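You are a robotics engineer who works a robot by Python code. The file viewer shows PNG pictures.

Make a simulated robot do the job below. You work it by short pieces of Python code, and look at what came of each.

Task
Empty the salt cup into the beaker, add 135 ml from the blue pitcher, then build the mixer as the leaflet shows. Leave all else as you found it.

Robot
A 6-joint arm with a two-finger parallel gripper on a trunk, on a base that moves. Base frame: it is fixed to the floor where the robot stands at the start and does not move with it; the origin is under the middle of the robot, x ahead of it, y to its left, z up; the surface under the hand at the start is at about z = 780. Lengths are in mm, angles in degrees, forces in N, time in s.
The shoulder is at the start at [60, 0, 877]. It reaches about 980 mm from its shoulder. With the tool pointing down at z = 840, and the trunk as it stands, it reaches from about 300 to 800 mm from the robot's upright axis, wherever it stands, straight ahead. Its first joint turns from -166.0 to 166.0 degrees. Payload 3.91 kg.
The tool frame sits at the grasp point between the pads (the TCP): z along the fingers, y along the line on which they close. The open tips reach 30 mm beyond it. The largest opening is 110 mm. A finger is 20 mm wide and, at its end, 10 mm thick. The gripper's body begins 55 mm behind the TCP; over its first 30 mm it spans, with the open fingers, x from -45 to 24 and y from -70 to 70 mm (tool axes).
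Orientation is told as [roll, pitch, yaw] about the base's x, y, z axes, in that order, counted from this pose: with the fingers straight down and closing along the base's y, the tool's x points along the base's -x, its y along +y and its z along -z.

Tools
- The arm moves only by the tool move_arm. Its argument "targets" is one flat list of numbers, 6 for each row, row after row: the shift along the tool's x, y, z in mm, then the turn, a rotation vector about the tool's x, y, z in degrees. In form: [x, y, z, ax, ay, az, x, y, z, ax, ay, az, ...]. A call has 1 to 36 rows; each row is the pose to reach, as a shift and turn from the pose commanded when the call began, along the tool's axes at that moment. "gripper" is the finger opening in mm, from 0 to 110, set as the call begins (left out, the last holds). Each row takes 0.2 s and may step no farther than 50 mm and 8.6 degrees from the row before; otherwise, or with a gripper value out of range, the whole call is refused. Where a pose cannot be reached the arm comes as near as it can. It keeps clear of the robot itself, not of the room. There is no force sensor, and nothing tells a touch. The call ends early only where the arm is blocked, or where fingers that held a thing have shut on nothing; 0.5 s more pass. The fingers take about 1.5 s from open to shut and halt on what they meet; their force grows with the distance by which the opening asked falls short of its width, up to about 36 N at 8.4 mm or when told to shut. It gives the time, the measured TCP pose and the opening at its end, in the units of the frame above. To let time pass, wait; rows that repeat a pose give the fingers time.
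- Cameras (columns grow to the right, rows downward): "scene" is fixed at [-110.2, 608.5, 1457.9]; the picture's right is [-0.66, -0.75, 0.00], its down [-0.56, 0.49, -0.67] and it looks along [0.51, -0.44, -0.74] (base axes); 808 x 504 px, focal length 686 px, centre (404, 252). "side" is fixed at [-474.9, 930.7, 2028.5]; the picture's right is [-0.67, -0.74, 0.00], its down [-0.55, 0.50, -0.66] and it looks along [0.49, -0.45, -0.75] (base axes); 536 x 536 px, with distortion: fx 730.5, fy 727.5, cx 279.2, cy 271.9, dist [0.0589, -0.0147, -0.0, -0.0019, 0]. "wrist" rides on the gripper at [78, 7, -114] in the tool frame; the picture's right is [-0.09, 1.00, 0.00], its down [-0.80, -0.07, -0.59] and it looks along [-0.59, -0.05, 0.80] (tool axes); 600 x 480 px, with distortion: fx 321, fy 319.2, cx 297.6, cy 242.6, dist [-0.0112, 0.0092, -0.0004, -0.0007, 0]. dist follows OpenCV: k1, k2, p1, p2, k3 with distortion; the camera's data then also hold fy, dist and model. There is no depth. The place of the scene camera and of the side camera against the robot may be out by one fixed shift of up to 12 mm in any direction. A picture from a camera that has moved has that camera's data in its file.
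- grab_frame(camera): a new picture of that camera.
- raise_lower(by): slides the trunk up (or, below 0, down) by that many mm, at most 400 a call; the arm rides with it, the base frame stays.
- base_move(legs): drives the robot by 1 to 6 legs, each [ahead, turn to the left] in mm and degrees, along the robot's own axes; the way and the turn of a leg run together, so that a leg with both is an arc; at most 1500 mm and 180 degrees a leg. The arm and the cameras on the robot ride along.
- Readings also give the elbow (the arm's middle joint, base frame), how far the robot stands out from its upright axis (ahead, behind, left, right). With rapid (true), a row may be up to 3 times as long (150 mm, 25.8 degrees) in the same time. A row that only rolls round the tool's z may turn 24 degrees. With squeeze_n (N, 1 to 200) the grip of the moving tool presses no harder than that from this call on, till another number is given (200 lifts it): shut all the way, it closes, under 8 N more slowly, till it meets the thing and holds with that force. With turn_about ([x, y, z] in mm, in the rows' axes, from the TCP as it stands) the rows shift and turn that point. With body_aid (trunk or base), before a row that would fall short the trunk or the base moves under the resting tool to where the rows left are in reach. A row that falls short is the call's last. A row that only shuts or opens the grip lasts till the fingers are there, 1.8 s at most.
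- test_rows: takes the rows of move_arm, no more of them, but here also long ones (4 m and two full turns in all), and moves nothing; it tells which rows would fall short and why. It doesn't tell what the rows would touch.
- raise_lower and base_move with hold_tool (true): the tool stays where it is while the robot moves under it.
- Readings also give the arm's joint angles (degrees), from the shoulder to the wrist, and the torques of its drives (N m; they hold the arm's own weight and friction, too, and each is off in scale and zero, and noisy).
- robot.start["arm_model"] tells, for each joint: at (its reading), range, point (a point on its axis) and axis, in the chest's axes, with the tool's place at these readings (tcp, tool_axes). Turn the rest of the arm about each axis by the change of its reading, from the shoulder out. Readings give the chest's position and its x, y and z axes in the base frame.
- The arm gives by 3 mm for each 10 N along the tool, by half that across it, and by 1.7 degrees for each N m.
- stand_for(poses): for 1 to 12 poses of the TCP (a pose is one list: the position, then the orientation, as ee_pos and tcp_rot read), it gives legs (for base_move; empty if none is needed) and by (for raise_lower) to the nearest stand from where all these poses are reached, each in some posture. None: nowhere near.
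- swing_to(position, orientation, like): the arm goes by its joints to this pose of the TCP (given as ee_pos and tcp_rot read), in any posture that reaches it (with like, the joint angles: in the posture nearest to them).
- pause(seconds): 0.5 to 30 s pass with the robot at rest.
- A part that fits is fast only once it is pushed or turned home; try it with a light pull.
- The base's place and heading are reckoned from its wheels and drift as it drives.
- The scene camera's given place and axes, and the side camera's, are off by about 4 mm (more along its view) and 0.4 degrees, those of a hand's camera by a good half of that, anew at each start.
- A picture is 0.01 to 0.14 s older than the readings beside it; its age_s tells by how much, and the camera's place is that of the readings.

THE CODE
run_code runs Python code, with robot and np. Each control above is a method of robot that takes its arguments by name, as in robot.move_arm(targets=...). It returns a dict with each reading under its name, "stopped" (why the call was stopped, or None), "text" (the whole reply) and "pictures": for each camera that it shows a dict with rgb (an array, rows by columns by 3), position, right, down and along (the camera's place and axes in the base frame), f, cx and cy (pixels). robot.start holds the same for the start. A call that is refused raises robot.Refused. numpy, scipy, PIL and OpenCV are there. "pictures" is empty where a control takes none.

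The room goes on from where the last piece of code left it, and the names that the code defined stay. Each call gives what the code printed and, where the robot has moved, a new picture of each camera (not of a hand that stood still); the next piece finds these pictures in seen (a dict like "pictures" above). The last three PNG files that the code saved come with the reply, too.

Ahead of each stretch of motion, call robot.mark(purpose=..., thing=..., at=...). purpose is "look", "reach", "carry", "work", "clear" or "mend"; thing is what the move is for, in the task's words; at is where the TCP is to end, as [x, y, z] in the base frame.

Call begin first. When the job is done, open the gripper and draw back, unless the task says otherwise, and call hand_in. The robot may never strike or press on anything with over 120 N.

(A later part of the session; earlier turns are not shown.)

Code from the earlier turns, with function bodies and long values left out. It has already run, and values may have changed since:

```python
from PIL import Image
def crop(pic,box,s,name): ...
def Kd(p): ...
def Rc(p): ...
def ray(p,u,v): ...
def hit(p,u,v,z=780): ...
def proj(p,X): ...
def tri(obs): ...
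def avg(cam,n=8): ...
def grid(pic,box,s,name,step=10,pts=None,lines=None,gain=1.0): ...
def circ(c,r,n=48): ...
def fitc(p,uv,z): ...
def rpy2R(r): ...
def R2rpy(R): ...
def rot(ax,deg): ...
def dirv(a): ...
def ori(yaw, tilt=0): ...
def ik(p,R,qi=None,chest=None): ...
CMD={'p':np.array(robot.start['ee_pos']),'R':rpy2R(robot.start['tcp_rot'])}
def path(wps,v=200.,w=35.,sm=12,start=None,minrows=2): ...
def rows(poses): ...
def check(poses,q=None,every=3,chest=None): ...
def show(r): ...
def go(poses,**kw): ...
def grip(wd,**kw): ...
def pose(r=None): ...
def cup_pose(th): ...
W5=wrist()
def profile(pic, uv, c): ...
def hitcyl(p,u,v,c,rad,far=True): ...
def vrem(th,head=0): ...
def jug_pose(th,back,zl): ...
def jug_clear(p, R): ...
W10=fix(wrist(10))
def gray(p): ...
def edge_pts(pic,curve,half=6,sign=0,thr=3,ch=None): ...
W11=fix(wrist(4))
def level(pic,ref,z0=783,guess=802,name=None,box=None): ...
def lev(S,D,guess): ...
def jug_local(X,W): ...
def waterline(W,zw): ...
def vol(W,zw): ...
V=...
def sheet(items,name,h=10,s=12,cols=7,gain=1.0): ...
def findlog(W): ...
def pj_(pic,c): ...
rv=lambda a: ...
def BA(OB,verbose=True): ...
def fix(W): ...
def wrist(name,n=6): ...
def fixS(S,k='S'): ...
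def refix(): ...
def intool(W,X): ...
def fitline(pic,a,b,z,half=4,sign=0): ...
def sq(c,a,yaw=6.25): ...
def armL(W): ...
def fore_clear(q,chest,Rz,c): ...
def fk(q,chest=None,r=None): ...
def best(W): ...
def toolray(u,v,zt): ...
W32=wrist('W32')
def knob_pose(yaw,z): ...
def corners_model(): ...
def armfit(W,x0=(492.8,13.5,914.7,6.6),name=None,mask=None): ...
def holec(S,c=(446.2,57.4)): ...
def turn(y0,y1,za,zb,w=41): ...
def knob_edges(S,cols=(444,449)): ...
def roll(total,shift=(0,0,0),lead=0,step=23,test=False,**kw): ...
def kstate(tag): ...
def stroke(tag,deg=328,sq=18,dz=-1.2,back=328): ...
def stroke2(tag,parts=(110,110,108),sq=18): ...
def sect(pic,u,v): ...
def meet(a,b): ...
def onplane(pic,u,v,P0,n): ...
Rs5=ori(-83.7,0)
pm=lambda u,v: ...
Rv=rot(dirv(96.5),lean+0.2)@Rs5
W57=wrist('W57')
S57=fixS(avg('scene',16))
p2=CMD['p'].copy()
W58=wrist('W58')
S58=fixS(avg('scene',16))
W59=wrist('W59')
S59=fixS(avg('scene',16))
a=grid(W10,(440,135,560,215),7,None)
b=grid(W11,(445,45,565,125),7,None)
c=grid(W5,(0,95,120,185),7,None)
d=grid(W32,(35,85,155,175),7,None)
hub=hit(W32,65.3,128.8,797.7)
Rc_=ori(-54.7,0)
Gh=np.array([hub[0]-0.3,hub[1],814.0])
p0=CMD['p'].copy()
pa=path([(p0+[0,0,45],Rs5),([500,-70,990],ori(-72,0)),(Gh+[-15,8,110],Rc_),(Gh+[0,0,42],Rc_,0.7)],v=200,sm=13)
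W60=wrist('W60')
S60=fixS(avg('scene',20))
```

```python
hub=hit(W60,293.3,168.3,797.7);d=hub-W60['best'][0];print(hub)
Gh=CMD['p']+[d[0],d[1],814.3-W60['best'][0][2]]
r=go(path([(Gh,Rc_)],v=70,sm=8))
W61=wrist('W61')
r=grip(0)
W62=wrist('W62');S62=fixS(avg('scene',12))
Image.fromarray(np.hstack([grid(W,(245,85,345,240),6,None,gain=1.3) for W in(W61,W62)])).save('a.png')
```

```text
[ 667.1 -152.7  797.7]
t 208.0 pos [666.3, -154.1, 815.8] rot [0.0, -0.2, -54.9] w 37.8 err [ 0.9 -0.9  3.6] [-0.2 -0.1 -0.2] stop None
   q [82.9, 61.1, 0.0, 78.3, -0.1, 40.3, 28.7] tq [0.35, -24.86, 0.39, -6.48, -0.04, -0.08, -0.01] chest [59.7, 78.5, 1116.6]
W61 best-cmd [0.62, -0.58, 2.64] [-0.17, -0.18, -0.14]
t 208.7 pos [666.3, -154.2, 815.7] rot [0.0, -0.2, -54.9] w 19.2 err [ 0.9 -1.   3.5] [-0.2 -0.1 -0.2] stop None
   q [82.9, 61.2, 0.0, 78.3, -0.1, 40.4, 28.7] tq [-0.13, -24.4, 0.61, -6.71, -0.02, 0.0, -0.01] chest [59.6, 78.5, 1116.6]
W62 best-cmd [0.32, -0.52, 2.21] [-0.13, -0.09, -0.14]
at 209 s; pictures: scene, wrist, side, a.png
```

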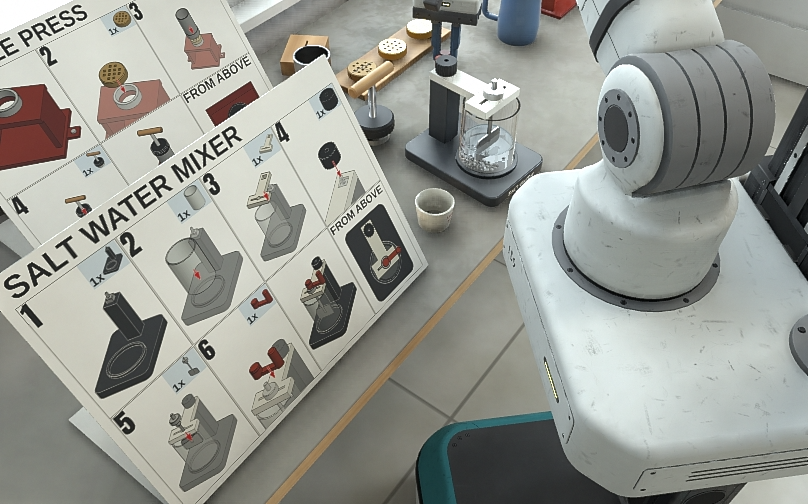

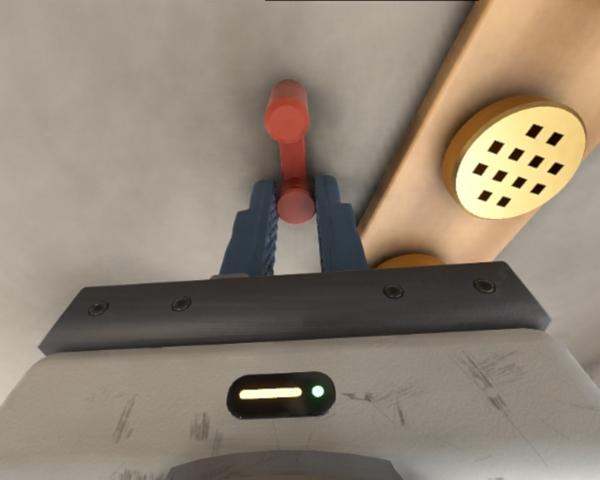

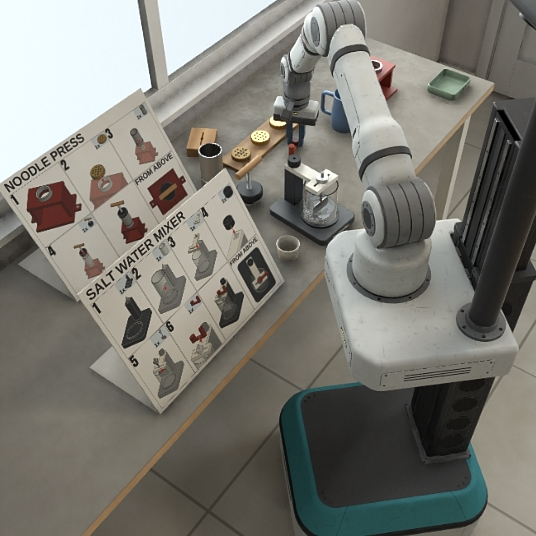

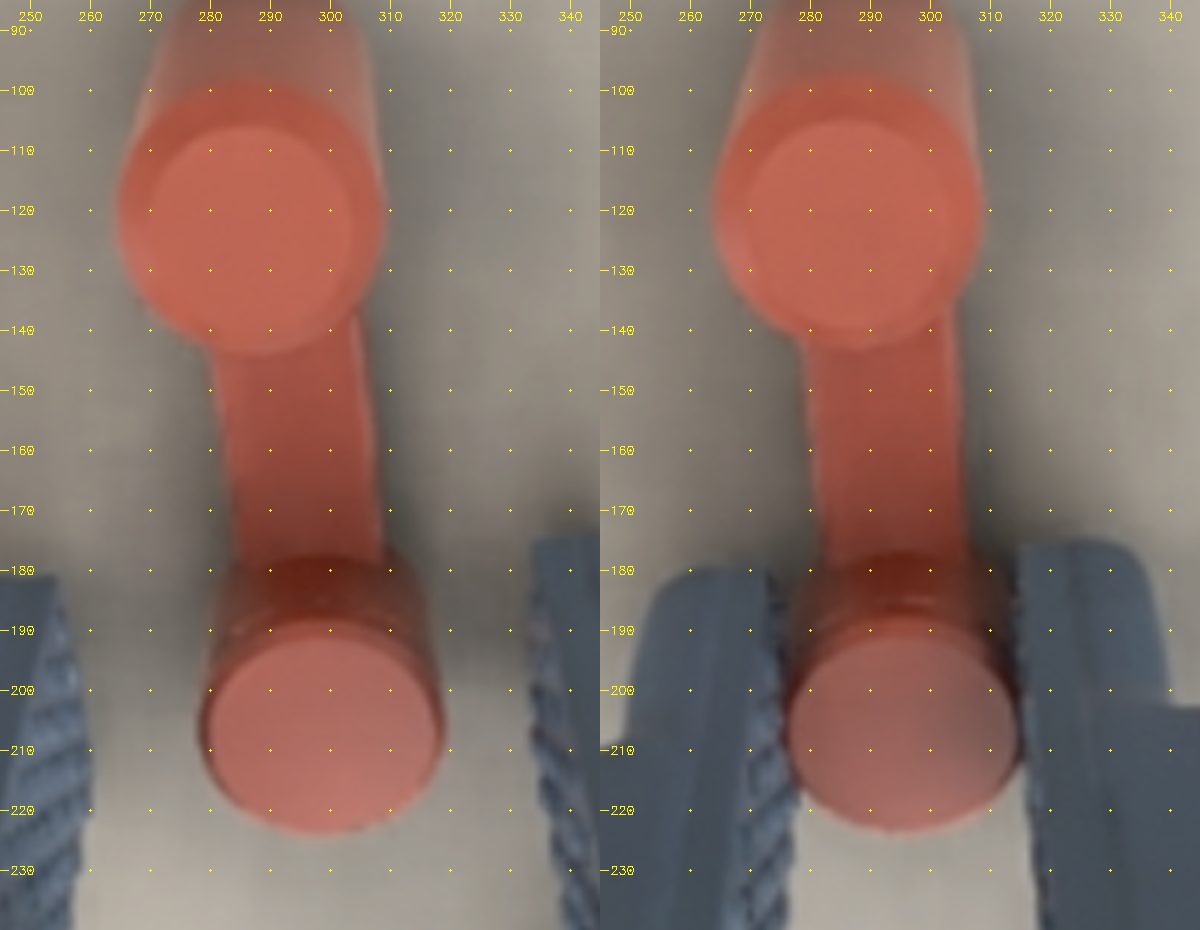

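```python
hubT=toolray(295.5,207.6,17);print(hubT,toolray(286.3,122.5,0.2));hubT[2]=34.7
R6=ori(96.6,0);brg=np.array([408,4.5,914.2])
robot.mark(purpose='carry',thing='mixer crank',at=list(brg+[0,0,45]))
p0=CMD['p'].copy()
pa=path([(p0+[0,0,45],ori(-50,0)),([610,-120,955],ori(-5,0)),([520,-45,1005],ori(50,0)),(brg+[21,2,87],R6)],v=180,w=41.5,sm=11)
check(pa,every=6)
r=go(pa)
W63=wrist('W63',10);S63=fixS(avg('scene',12))
grid(W63,(250,90,400,240),7,'a.png',lines=[circ(brg+[0,0,10],13.8),circ(brg+[0,0,23.2],4)])
```

```text
[ 0.4  0.  17. ] [45.4  0.8  0.2]
0 [ 665.4 -153.2  817.2] [82.9 61.   0.  78.2 -0.  40.8 28. ] wrist [ 665.5 -153.1 1022.2] 
6 [ 620.7 -126.4  936.1] [ 82.5  43.5   0.   92.6  -0.   44.  -12.1] wrist [ 620.8 -126.3 1141.1] 
12 [546.  -66.7 990.5] [ 80.   28.4   0.  110.8  -0.   40.8 -57.4] wrist [ 546.   -66.6 1195.5] 
18 [ 457.8   -9.8 1002.4] [  77.5   16.3    0.   128.9   -0.    34.7 -102.6] wrist [ 457.7   -9.8 1207.4] 
21 [ 429.     6.5 1001.2] [  76.7   13.1    0.   134.4   -0.    32.5 -116.6] wrist [ 428.9    6.5 1206.2] 
t 213.5 pos [430.2, 6.0, 1003.0] rot [-0.1, -0.4, 96.5] w 18.6 err [ 1.2 -0.5  1.8] [ 0.4 -0.1 -0.1] stop None
   q [76.7, 12.8, 0.0, 134.3, 0.7, 32.9, -117.1] tq [0.0, -11.04, 0.17, -6.03, 0.0, 0.04, 0.04] chest [59.8, 78.4, 1116.6]
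W63 best-cmd [0.92, -0.18, 1.32] [0.39, -0.09, -0.07]
at 214 s; pictures: scene, wrist, side, a.png
```

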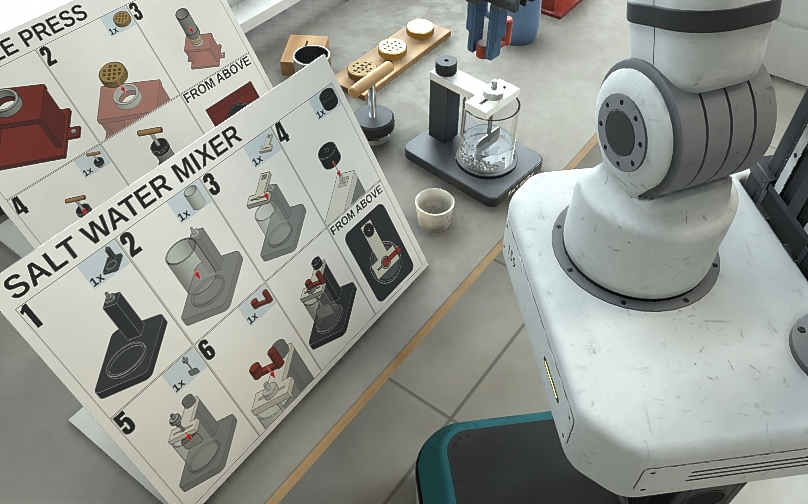

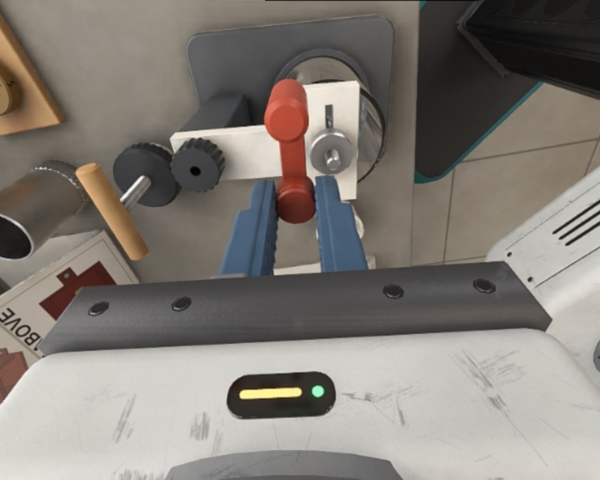

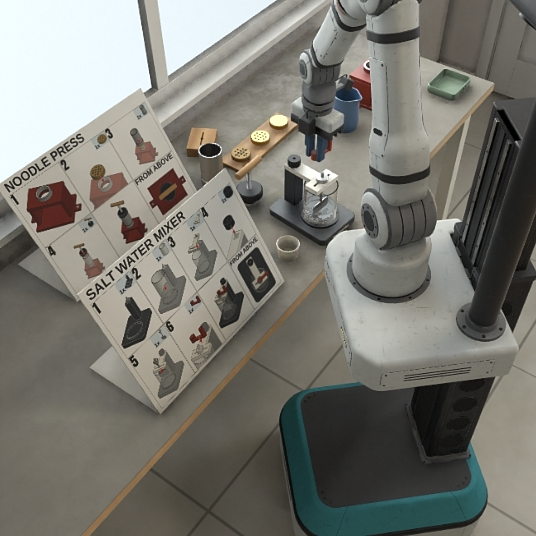

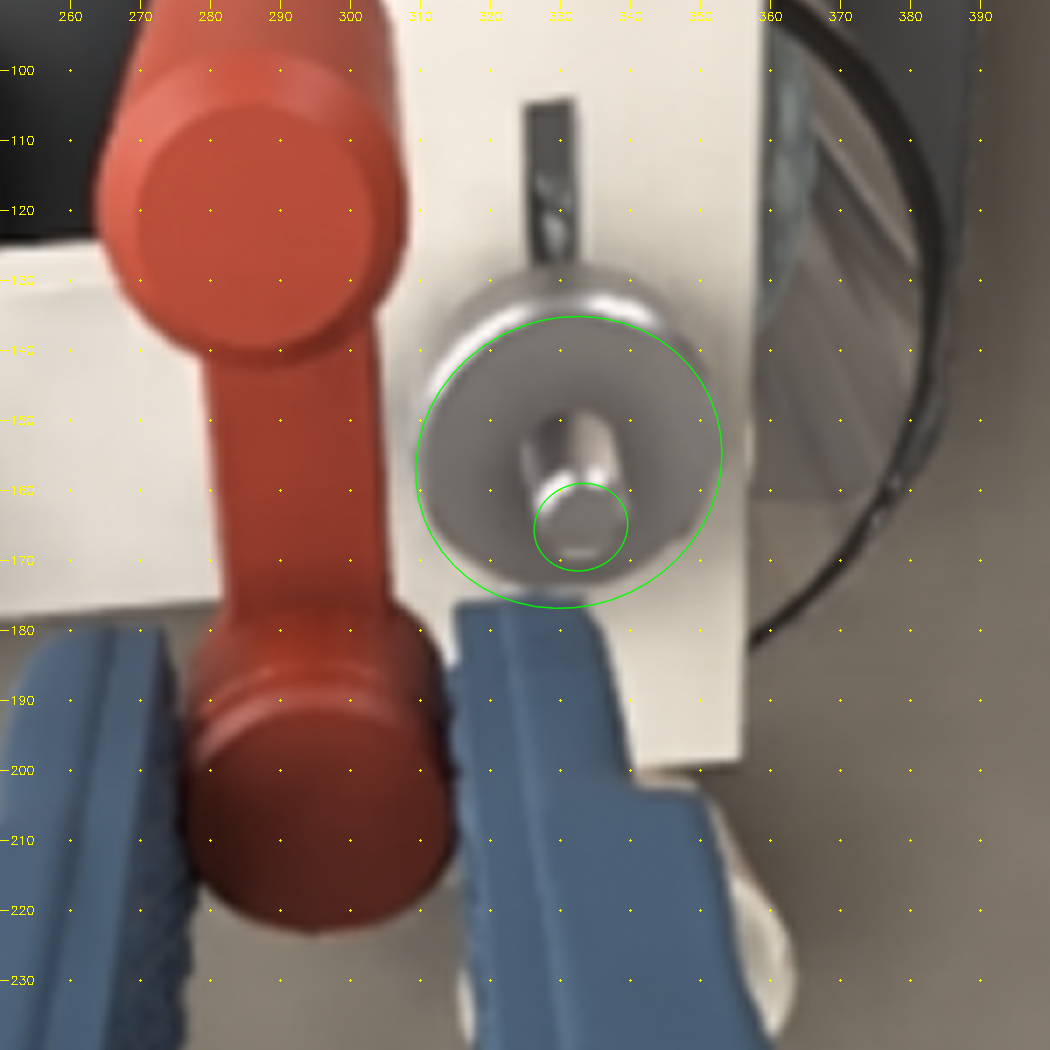

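```python
hubT=toolray(295.3,207.1,17);hubT[2]=34.7
pin=hit(W63,332.7,164,937.2);col=hit(W63,331,154.3,924.2);print(pin,col,'from other side',hit(W59,297.3,220.6,937.2))
pin[:2]=(pin[:2]+col[:2])/2
AF2={'s1':hit(W63,324.8,104.6,914.2),'s2':hit(W63,332.2,104,914.2),'cf':hit(W63,355.7,198.6,914.2),'kh':hit(W63,195.5,171.5,931.5)}
p,R=W63['best'];dlt=pin+[0,0,2.5]-(p+R@hubT);print(dlt)
r=go(path([(CMD['p']+dlt*[1,1,0.6],R6),(CMD['p']+dlt,R6,0.6)],v=50,sm=8))
W64=wrist('W64',10);S64=fixS(avg('scene',20));p,R=W64['best'];print(p+R@hubT,pin)
sheet([(n,k,*proj(V[k],X).round(1)) for k in('W63','W64') for n,X in AF2.items()],'b.png',cols=4)
Image.fromarray(np.hstack([grid(W64,(245,110,345,250),6,None,lines=[circ(np.r_[pin[:2],924.2],13.8)]),grid(S64,(465,45,535,115),12,None)])).save('a.png')
```

```text
[408.2   3.8 937.2] [408.2   2.8 924.2] from other side [407.7   3.4 937.2]
[-21.9  -2.6 -28.1]
t 215.2 pos [406.6, 5.0, 972.9] rot [-0.1, 0.3, 96.4] w 18.6 err [-0.5  1.1 -0.2] [-0.3 -0.1 -0.2] stop None
   q [78.2, 14.7, 0.0, 138.8, -0.5, 26.2, -117.4] tq [-0.13, -11.27, 0.1, -4.61, -0.05, -0.14, 0.04] chest [59.5, 78.7, 1116.6]
W64 best-cmd [-0.53, 0.55, 0.29] [-0.3, -0.17, -0.2]
[406.8   3.6 938.7] [408.2   3.3 937.2]
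at 215 s; pictures: scene, wrist, side, b.png, a.png
```

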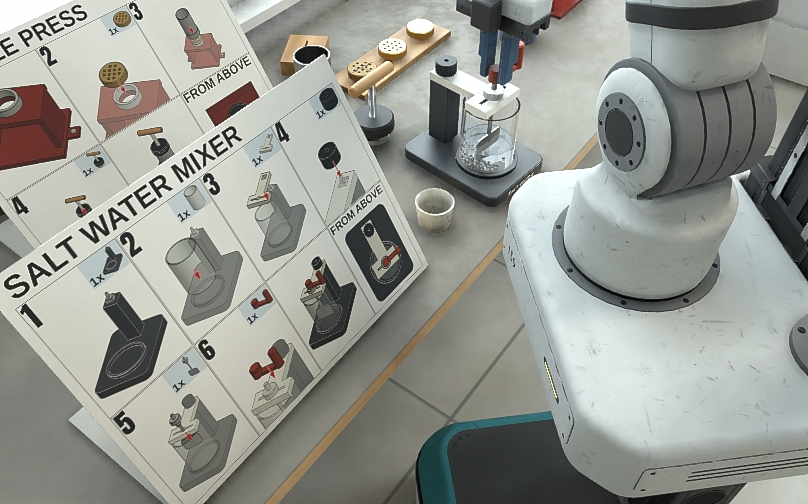

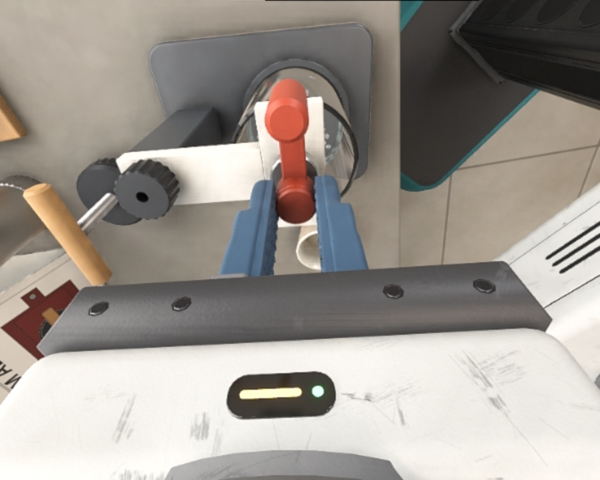

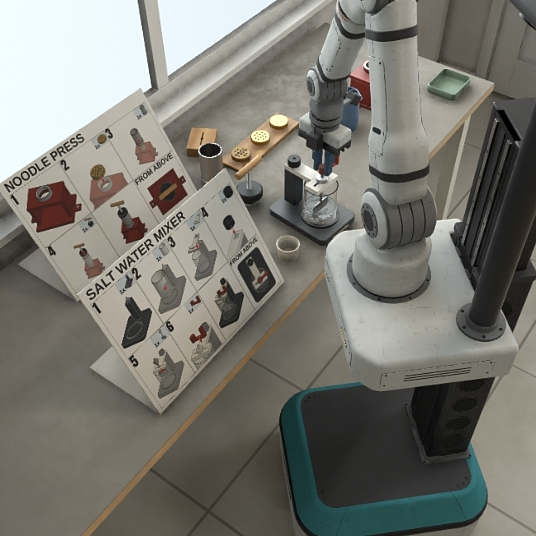

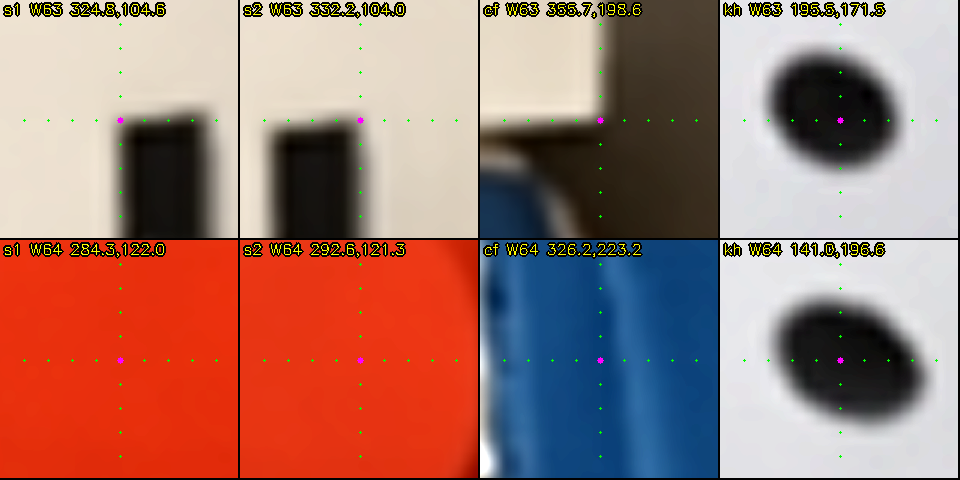

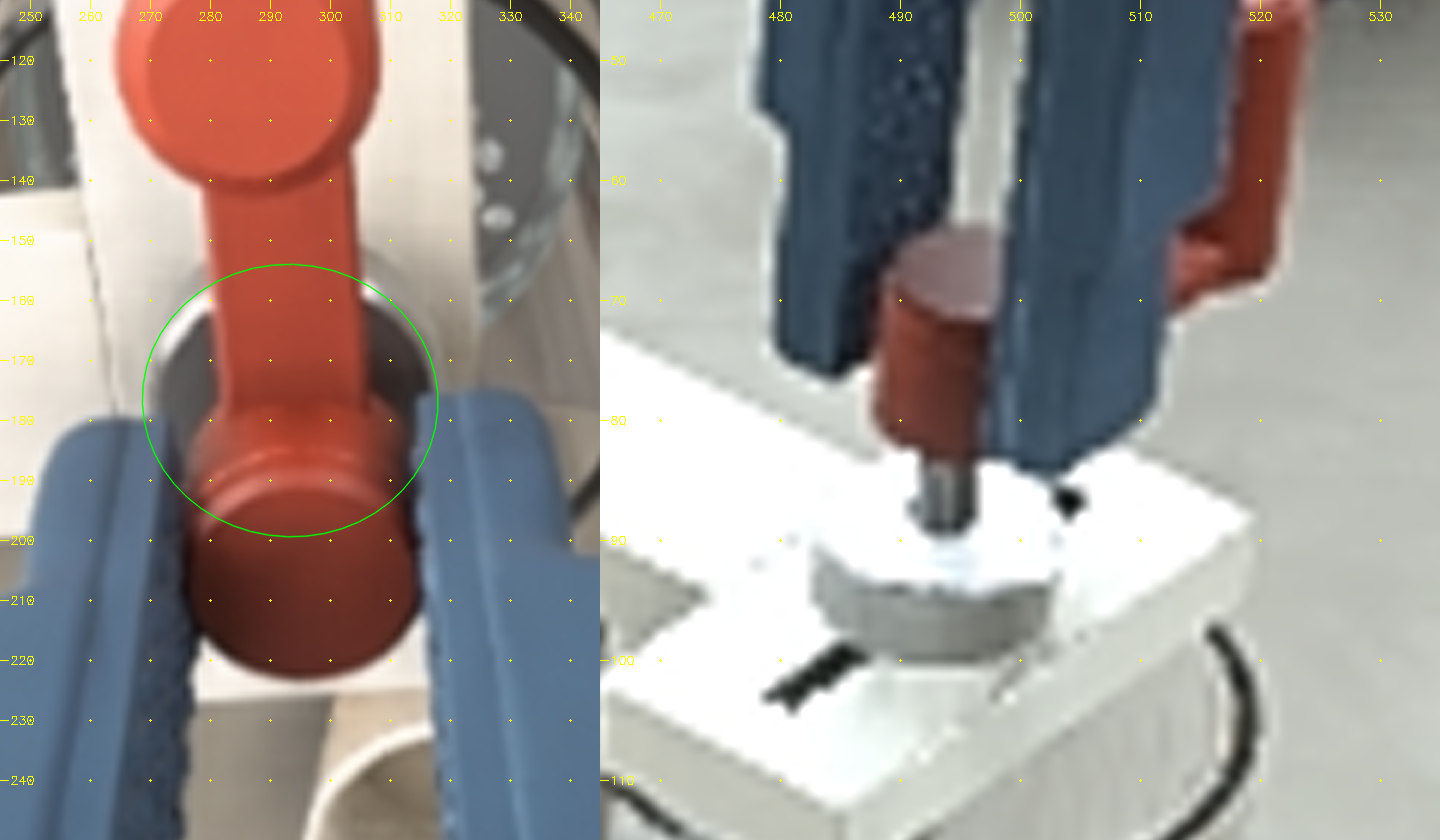

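```python
def linepos(W,a,b,n):
    e=edge_pts(W,np.linspace(a,b,16),half=3,thr=5);X=np.array([hit(W,u,v,914.2) for u,v in e]);return np.median(X@n),np.std(X@n),X.mean(0)
al,la=dirv(6.7),dirv(96.7)
print('front edge',linepos(W63,(359.5,88),(356,195),al),linepos(W64,(322.5,105),(324.3,170),al))
print('stem far',linepos(W63,(230,179.5),(275,176.3),la),linepos(W64,(182,204.5),(236,200.5),la))
print('stem near',linepos(W63,(215,135.5),(262,131.3),la),linepos(W64,(180,155.5),(255,148.5),la))
print('head near',linepos(W63,(312,87),(356,83.7),la),linepos(W64,(310,102.5),(320,101.7),la))
Image.fromarray(np.hstack([grid(W63,(200,70,380,235),4.5,None),grid(W64,(165,80,345,245),4.5,None)])).save('a.png')
```

```text
front edge (np.float64(387.7340830109748), np.float64(0.21685776219536207), array([390.6,  -1. , 914.2])) (np.float64(387.3744455127462), np.float64(0.18417723280969944), array([391.9, -16.2, 914.2]))
stem far (np.float64(-28.410082334292632), np.float64(0.14758589852696172), array([459.9,  25.4, 914.2])) (np.float64(-27.85458702331977), np.float64(0.07200035975627432), array([460.7,  26.1, 914.2]))
stem near (np.float64(-59.90772806022264), np.float64(0.3287232522119523), array([467.9,  -5.4, 914.2])) (np.float64(-59.25025970111054), np.float64(0.1874672244022726), array([451.6,  -6.6, 914.2]))
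Traceback (most recent call last):
  File "code89", line 8, in <module>
    print('head near',linepos(W63,(312,87),(356,83.7),la),linepos(W64,(310,102.5),(320,101.7),la))
                                                          ~~~~~~~^^^^^^^^^^^^^^^^^^^^^^^^^^^^^^^^
  File "code89", line 3, in linepos
    e=edge_pts(W,np.linspace(a,b,16),half=3,thr=5);X=np.array([hit(W,u,v,914.2) for u,v in e]);return np.median(X@n),np.std(X@n),X.mean(0)
                                                                                                                ~^~
ValueError: matmul: Input operand 1 has a mismatch in its core dimension 0, with gufunc signature (n?,k),(k,m?)->(n?,m?) (size 3 is different from 0)
at 215 s; pictures: none, as the robot has not moved
```

```python
p1=CMD['p']+[1.0,0.3,0]
robot.mark(purpose='work',thing='mixer crank',at=list(p1+[0,0,-14]))
r=go(path([(p1+[0,0,-0.2],R6,0.25),(p1+[0,0,-6.5],R6)],v=14,sm=5))
W65=wrist('W65');S65=fixS(avg('scene',16));p,R=W65['best'];print(p+R@hubT)
Image.fromarray(np.hstack([grid(W65,(245,110,345,250),6,None),grid(S65,(465,45,535,115),12,None)])).save('a.png')
```

```text
t 216.5 pos [407.4, 4.4, 968.0] rot [-0.1, 0.3, 96.4] w 18.6 err [-0.7  0.2  1.4] [-0.3 -0.1 -0.2] stop None
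   q [78.1, 15.8, 0.0, 138.8, -0.5, 25.2, -117.3] tq [-0.29, -11.24, 0.38, -4.59, -0.07, -0.09, 0.0] chest [59.5, 78.6, 1116.6]
W65 best-cmd [-0.41, -0.32, 0.89] [-0.28, -0.12, -0.2]
[407.9   3.1 932.8]
at 217 s; pictures: scene, wrist, side, a.png
```

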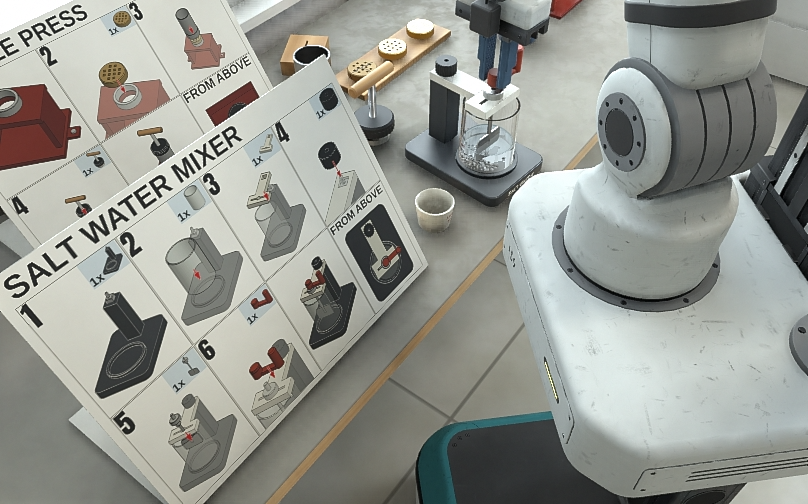

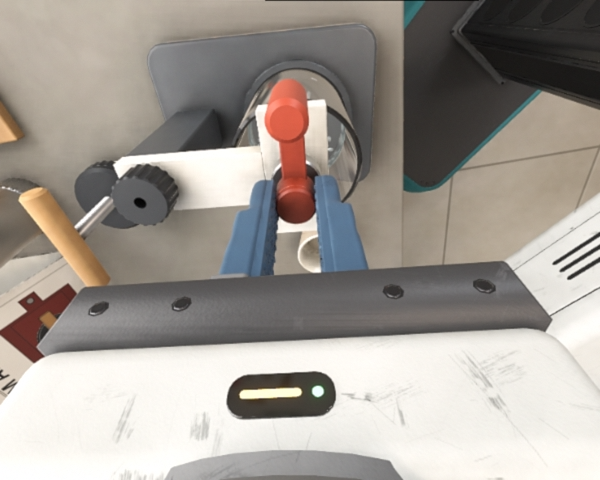

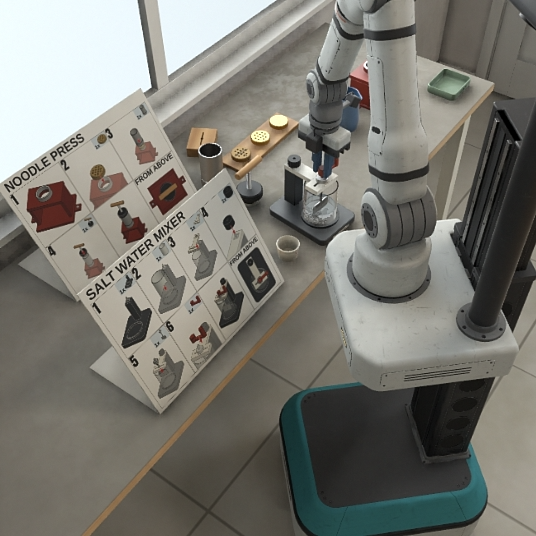

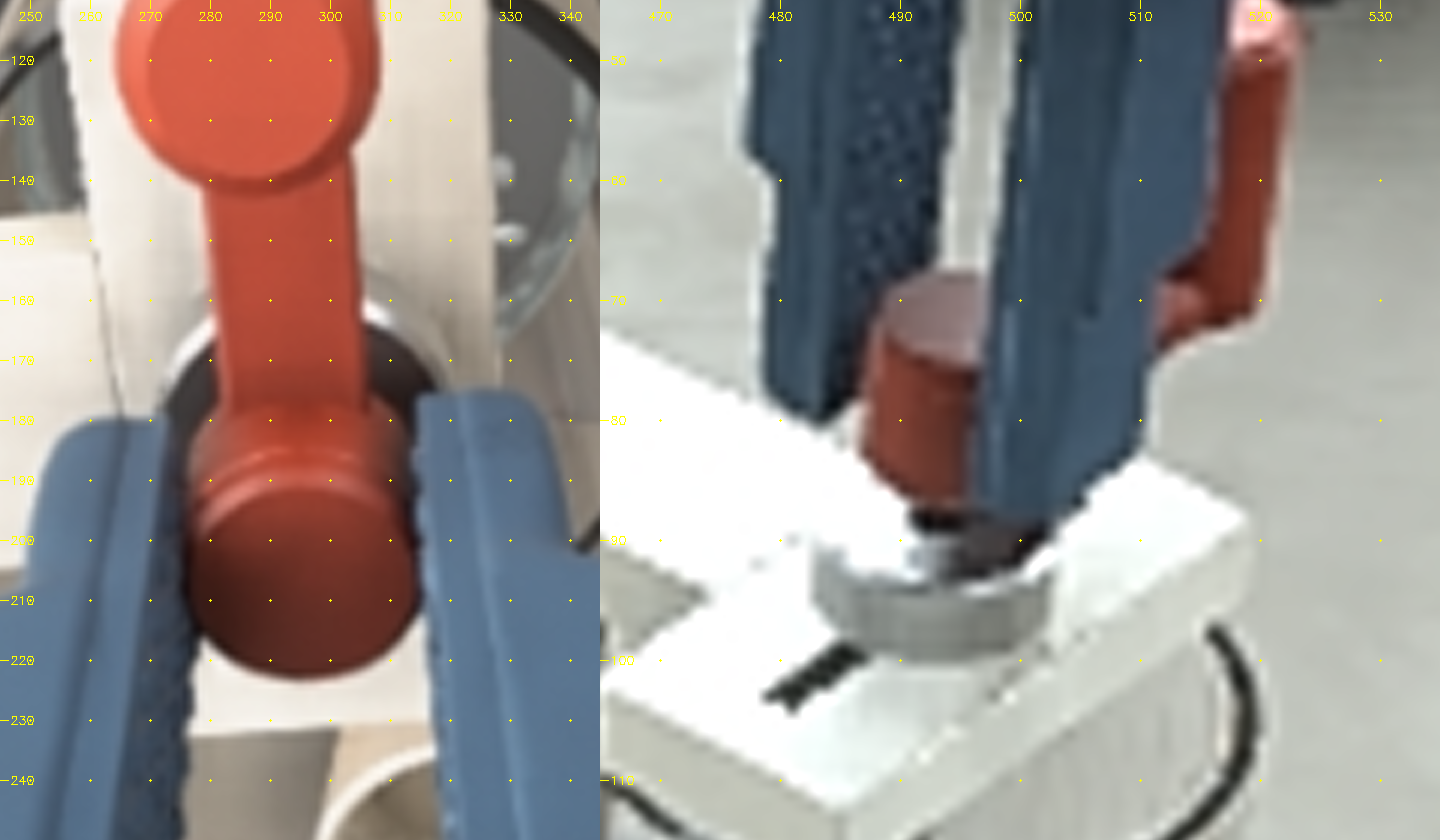

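```python
import inspect
print(CMD)
S66=fixS(avg('scene',4))
grid(S66,(465,45,535,115),12,'c66.png')
```

```text
{'p': array([408.1,   4.2, 966.6]), 'R': array([[ 0.1, -1. ,  0. ],
       [-1. , -0.1, -0. ],
       [ 0. ,  0. , -1. ]])}
at 217 s; pictures: c66.png
```

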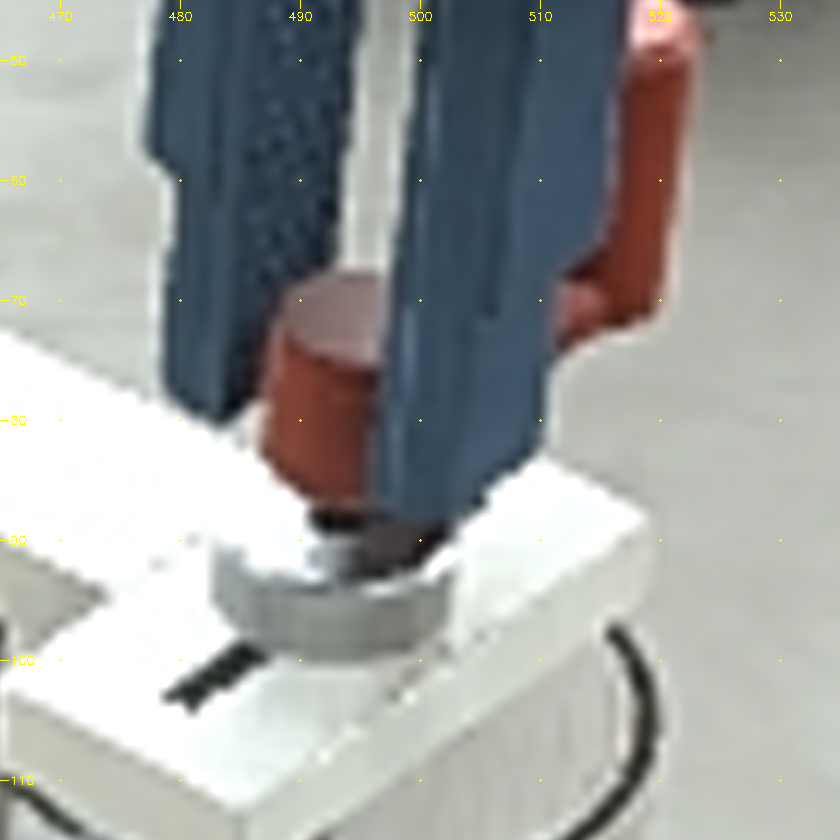

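```python
pc=CMD['p'].copy()
robot.mark(purpose='work',thing='mixer crank',at=list(pc+[0,0,-8.6]))
r=go(path([(pc+[0,0,-13.5],R6)],v=14,sm=6))
print(r['ee_pos'],r['ee_pos'][2]-CMD['p'][2])
S67=fixS(avg('scene',4))
grid(S67,(465,45,535,115),12,'c67.png')
W67=wrist('w67.png')
```

```text
t 218.0 pos [407.7, 4.5, 961.4] rot [0.0, 0.1, 96.4] w 18.6 err [-0.4  0.3  8.3] [-0.1 -0.  -0.2] stop None
   q [78.2, 17.1, 0.0, 138.8, -0.2, 24.1, -117.7] tq [0.17, -6.02, 0.4, -2.87, -0.26, -0.91, 0.03] chest [59.3, 78.2, 1117.2]
[407.7, 4.5, 961.4] 8.317528542269315
w67.png best-cmd [-0.04, -0.61, 7.83] [-0.1, -0.02, -0.19]
at 218 s; pictures: scene, wrist, side, c67.png
```

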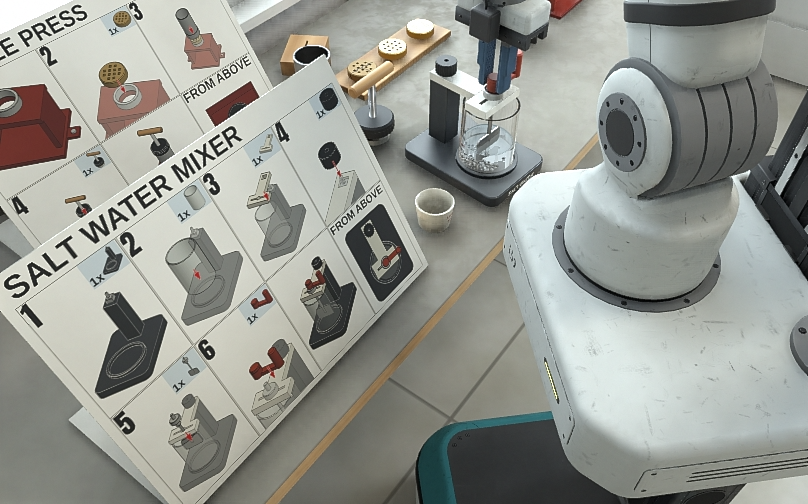

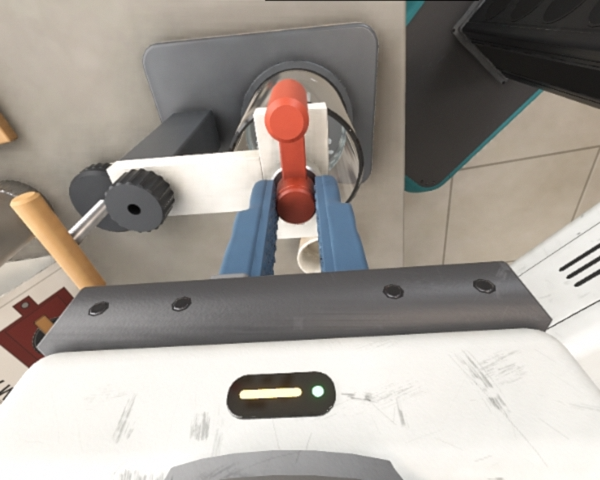

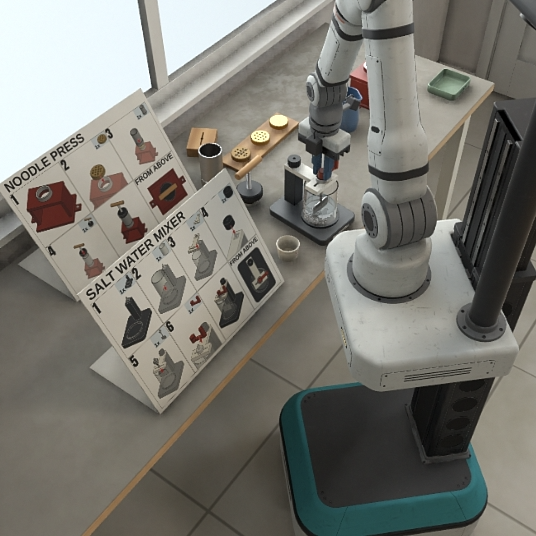

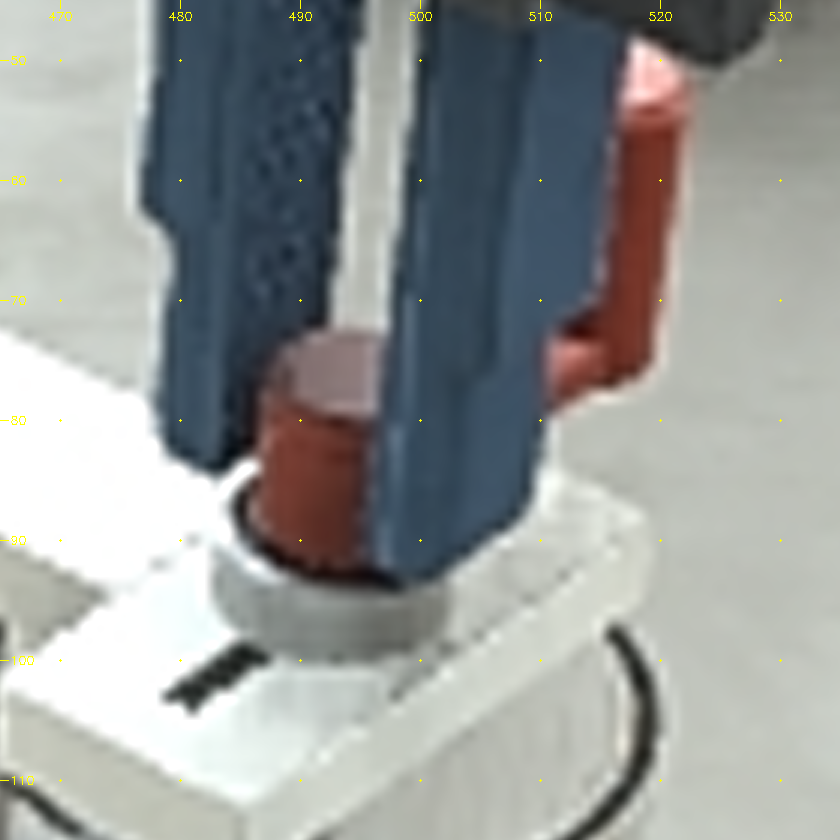

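```python
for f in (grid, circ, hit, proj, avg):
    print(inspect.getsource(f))
S67=fixS(avg('scene',16))
a=grid(S67,(476,68,512,104),24,None)
b=grid(S66,(476,68,512,104),24,None)
c=grid(S60,(476,68,512,104),24,None)
print(type(a))
a.save('a67.png');c.save('a60.png');b.save('a66.png')
```

```text
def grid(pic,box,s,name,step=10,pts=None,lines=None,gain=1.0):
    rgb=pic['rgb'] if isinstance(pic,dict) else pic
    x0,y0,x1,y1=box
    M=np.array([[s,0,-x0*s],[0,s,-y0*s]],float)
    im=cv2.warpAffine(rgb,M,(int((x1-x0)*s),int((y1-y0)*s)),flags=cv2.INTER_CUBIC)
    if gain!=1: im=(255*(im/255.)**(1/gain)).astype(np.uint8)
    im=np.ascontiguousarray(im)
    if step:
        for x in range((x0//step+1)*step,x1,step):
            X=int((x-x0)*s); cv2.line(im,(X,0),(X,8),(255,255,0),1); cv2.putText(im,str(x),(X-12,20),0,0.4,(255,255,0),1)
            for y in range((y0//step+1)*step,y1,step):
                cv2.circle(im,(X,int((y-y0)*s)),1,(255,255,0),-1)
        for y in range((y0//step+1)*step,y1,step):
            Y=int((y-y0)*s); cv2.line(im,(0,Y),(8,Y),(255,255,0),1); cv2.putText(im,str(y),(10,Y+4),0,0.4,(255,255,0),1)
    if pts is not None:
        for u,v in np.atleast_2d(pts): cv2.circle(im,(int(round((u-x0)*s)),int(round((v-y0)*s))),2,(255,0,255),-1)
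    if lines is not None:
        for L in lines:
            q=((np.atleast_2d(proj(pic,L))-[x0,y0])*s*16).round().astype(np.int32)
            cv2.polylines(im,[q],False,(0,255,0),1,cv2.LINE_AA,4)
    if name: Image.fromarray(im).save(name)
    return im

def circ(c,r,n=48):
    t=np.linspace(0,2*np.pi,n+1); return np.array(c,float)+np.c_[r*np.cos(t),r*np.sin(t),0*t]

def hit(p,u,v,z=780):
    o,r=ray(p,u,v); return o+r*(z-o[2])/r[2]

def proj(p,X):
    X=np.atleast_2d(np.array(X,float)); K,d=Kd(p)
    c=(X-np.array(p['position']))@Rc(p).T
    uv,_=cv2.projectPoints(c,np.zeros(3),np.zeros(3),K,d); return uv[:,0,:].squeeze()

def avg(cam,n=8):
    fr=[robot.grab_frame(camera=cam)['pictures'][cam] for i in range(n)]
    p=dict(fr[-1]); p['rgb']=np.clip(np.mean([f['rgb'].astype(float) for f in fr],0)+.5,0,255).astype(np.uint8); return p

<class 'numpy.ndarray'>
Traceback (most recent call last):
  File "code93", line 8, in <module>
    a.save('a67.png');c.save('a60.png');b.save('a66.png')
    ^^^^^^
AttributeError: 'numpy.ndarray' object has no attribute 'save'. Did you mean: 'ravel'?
at 218 s; pictures: none, as the robot has not moved
```

```python
Image.fromarray(a).save('a67.png');Image.fromarray(c).save('a60.png')
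Image.fromarray(np.hstack([grid(W65,(240,60,350,250),5,None),grid(W67,(240,60,350,250),5,None)])).save('ww.png')
for z in (916,918,920,922,924.2,926.2,932.8,944.2,950.8):
    uv=proj(S67,circ([408,3.6,z],10));uv2=proj(S67,circ([408,3.6,z],13))
    print(z,uv[:,0].min().round(1),uv[:,0].max().round(1),uv[:,1].min().round(1),uv[:,1].max().round(1),'|',uv2[:,0].min().round(1),uv2[:,0].max().round(1),uv2[:,1].min().round(1),uv2[:,1].max().round(1))
```

```text
916 485.8 500.6 90.5 99.1 | 483.6 502.8 89.2 100.5
918 485.9 500.7 89.3 97.9 | 483.7 503.0 88.0 99.2
920 486.1 500.9 88.0 96.7 | 483.9 503.1 86.7 98.0
922 486.2 501.0 86.8 95.4 | 484.0 503.3 85.5 96.7
924.2 486.3 501.2 85.4 94.0 | 484.1 503.5 84.1 95.3
926.2 486.5 501.4 84.2 92.8 | 484.2 503.6 82.9 94.1
932.8 486.9 501.9 80.0 88.6 | 484.7 504.1 78.7 89.9
944.2 487.7 502.8 72.7 81.3 | 485.4 505.1 71.4 82.6
950.8 488.1 503.3 68.4 77.0 | 485.9 505.6 67.1 78.3
at 218 s; pictures: a67.png, a60.png, ww.png
```

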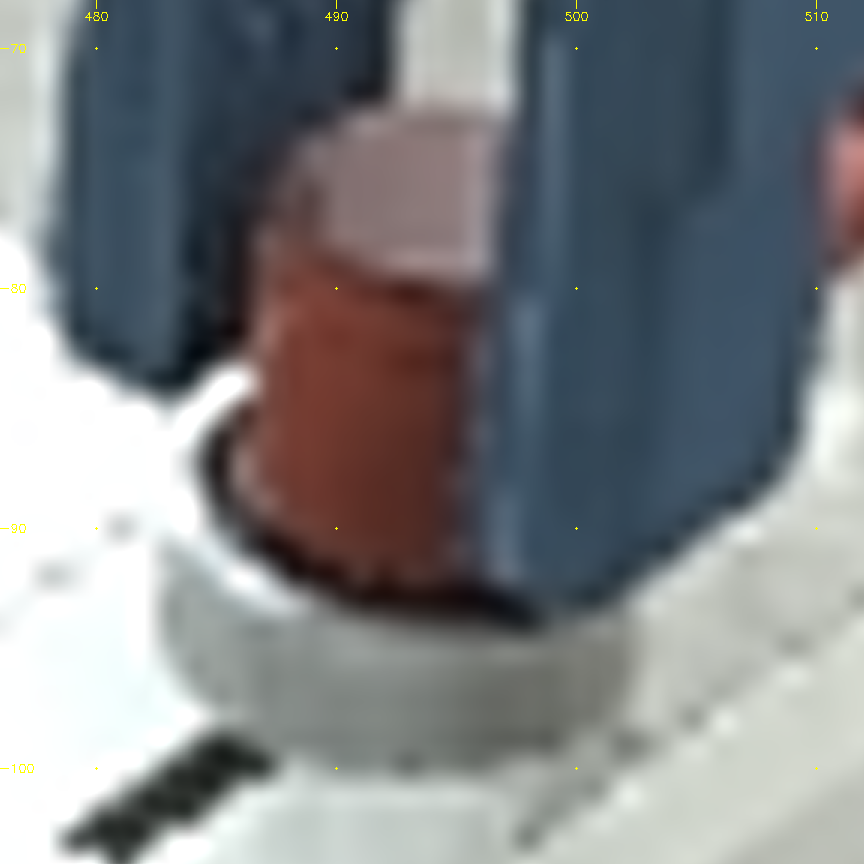

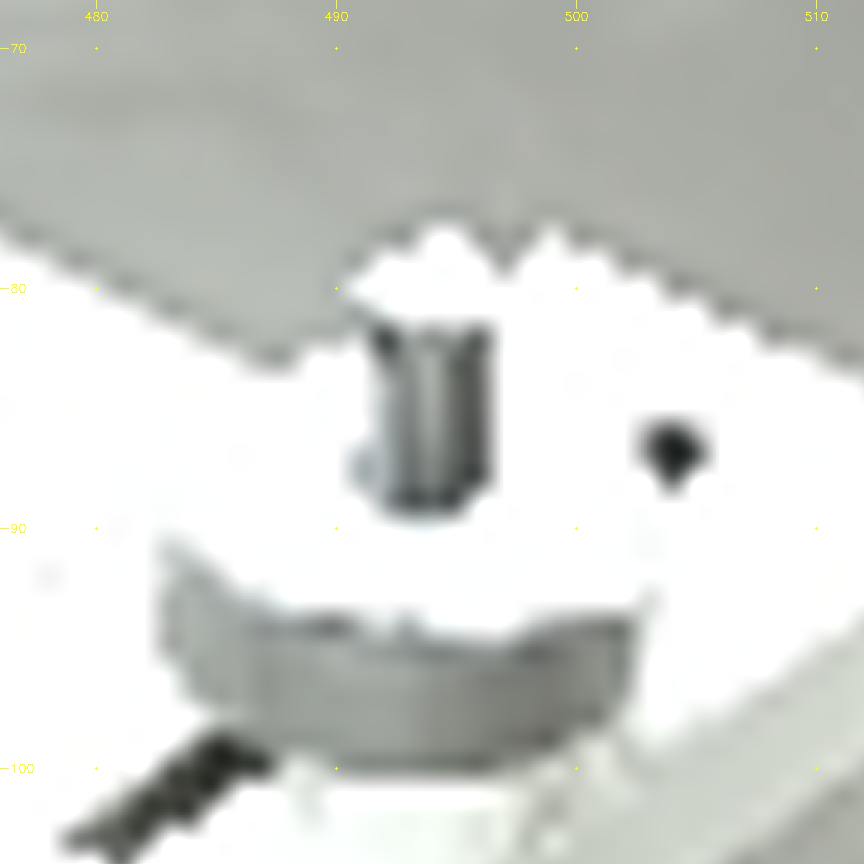

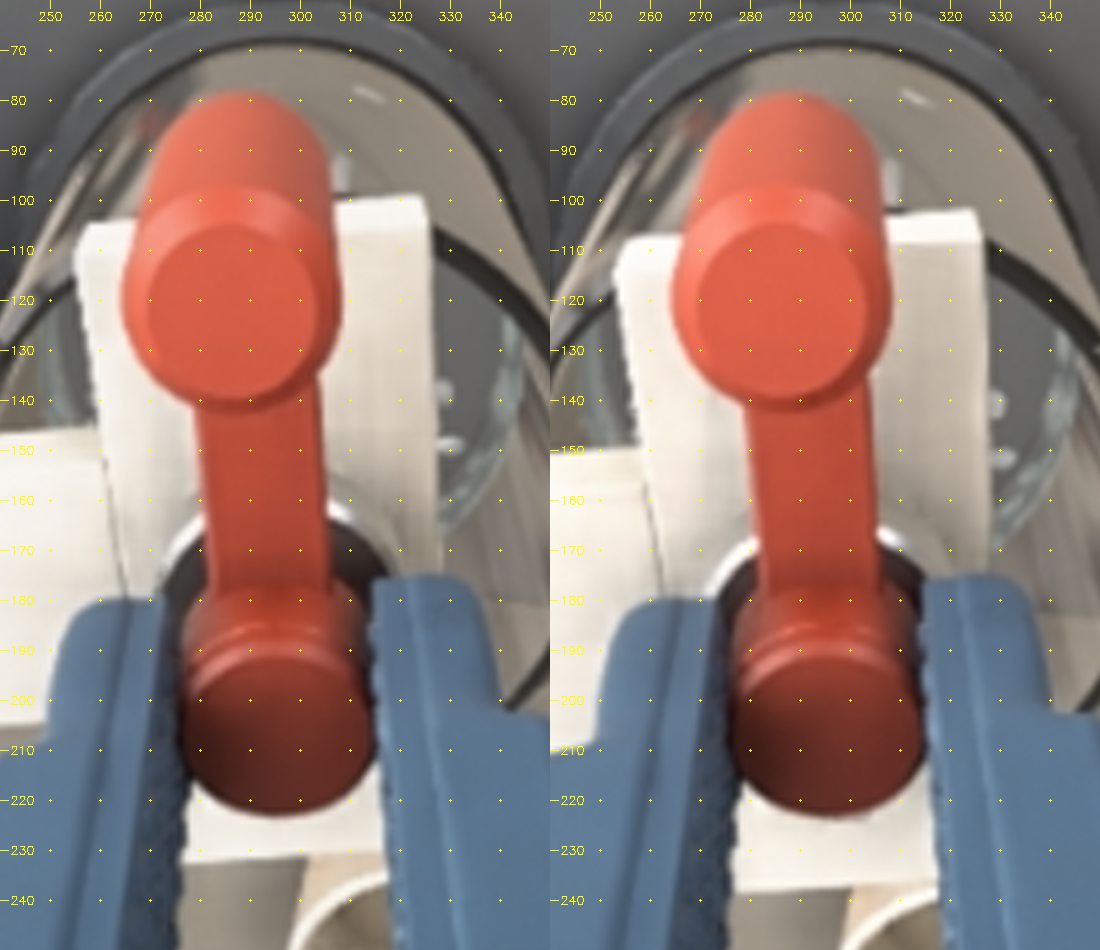

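```python
seat=np.array([pc[0],pc[1],960.8])
robot.mark(purpose='work',thing='mixer crank',at=list(seat+[0,0,4]))
r=go(path([(seat+[0,0,4],R6)],v=20,sm=6))
print(r['ee_pos'],r['ee_pos'][2]-CMD['p'][2])
S68=fixS(avg('scene',10))
Image.fromarray(np.hstack([grid(S67,(470,62,520,112),14,None),grid(S68,(470,62,520,112),14,None)])).save('a68.png')
Image.fromarray(np.hstack([grid(S67,(450,85,530,185),8,None),grid(S68,(450,85,530,185),8,None)])).save('b68.png')
```

```text
t 219.3 pos [408.0, 5.3, 965.2] rot [-0.1, 0.3, 96.3] w 18.6 err [-0.1  1.1  0.4] [-0.3 -0.1 -0.3] stop None
   q [78.0, 16.1, 0.0, 138.9, -0.6, 24.8, -117.1] tq [-0.4, -12.17, 0.15, -5.27, -0.03, -0.08, 0.0] chest [59.9, 79.9, 1116.5]
[408.0, 5.3, 965.2] 0.40000000000009095
at 220 s; pictures: scene, wrist, side, a68.png, b68.png
```

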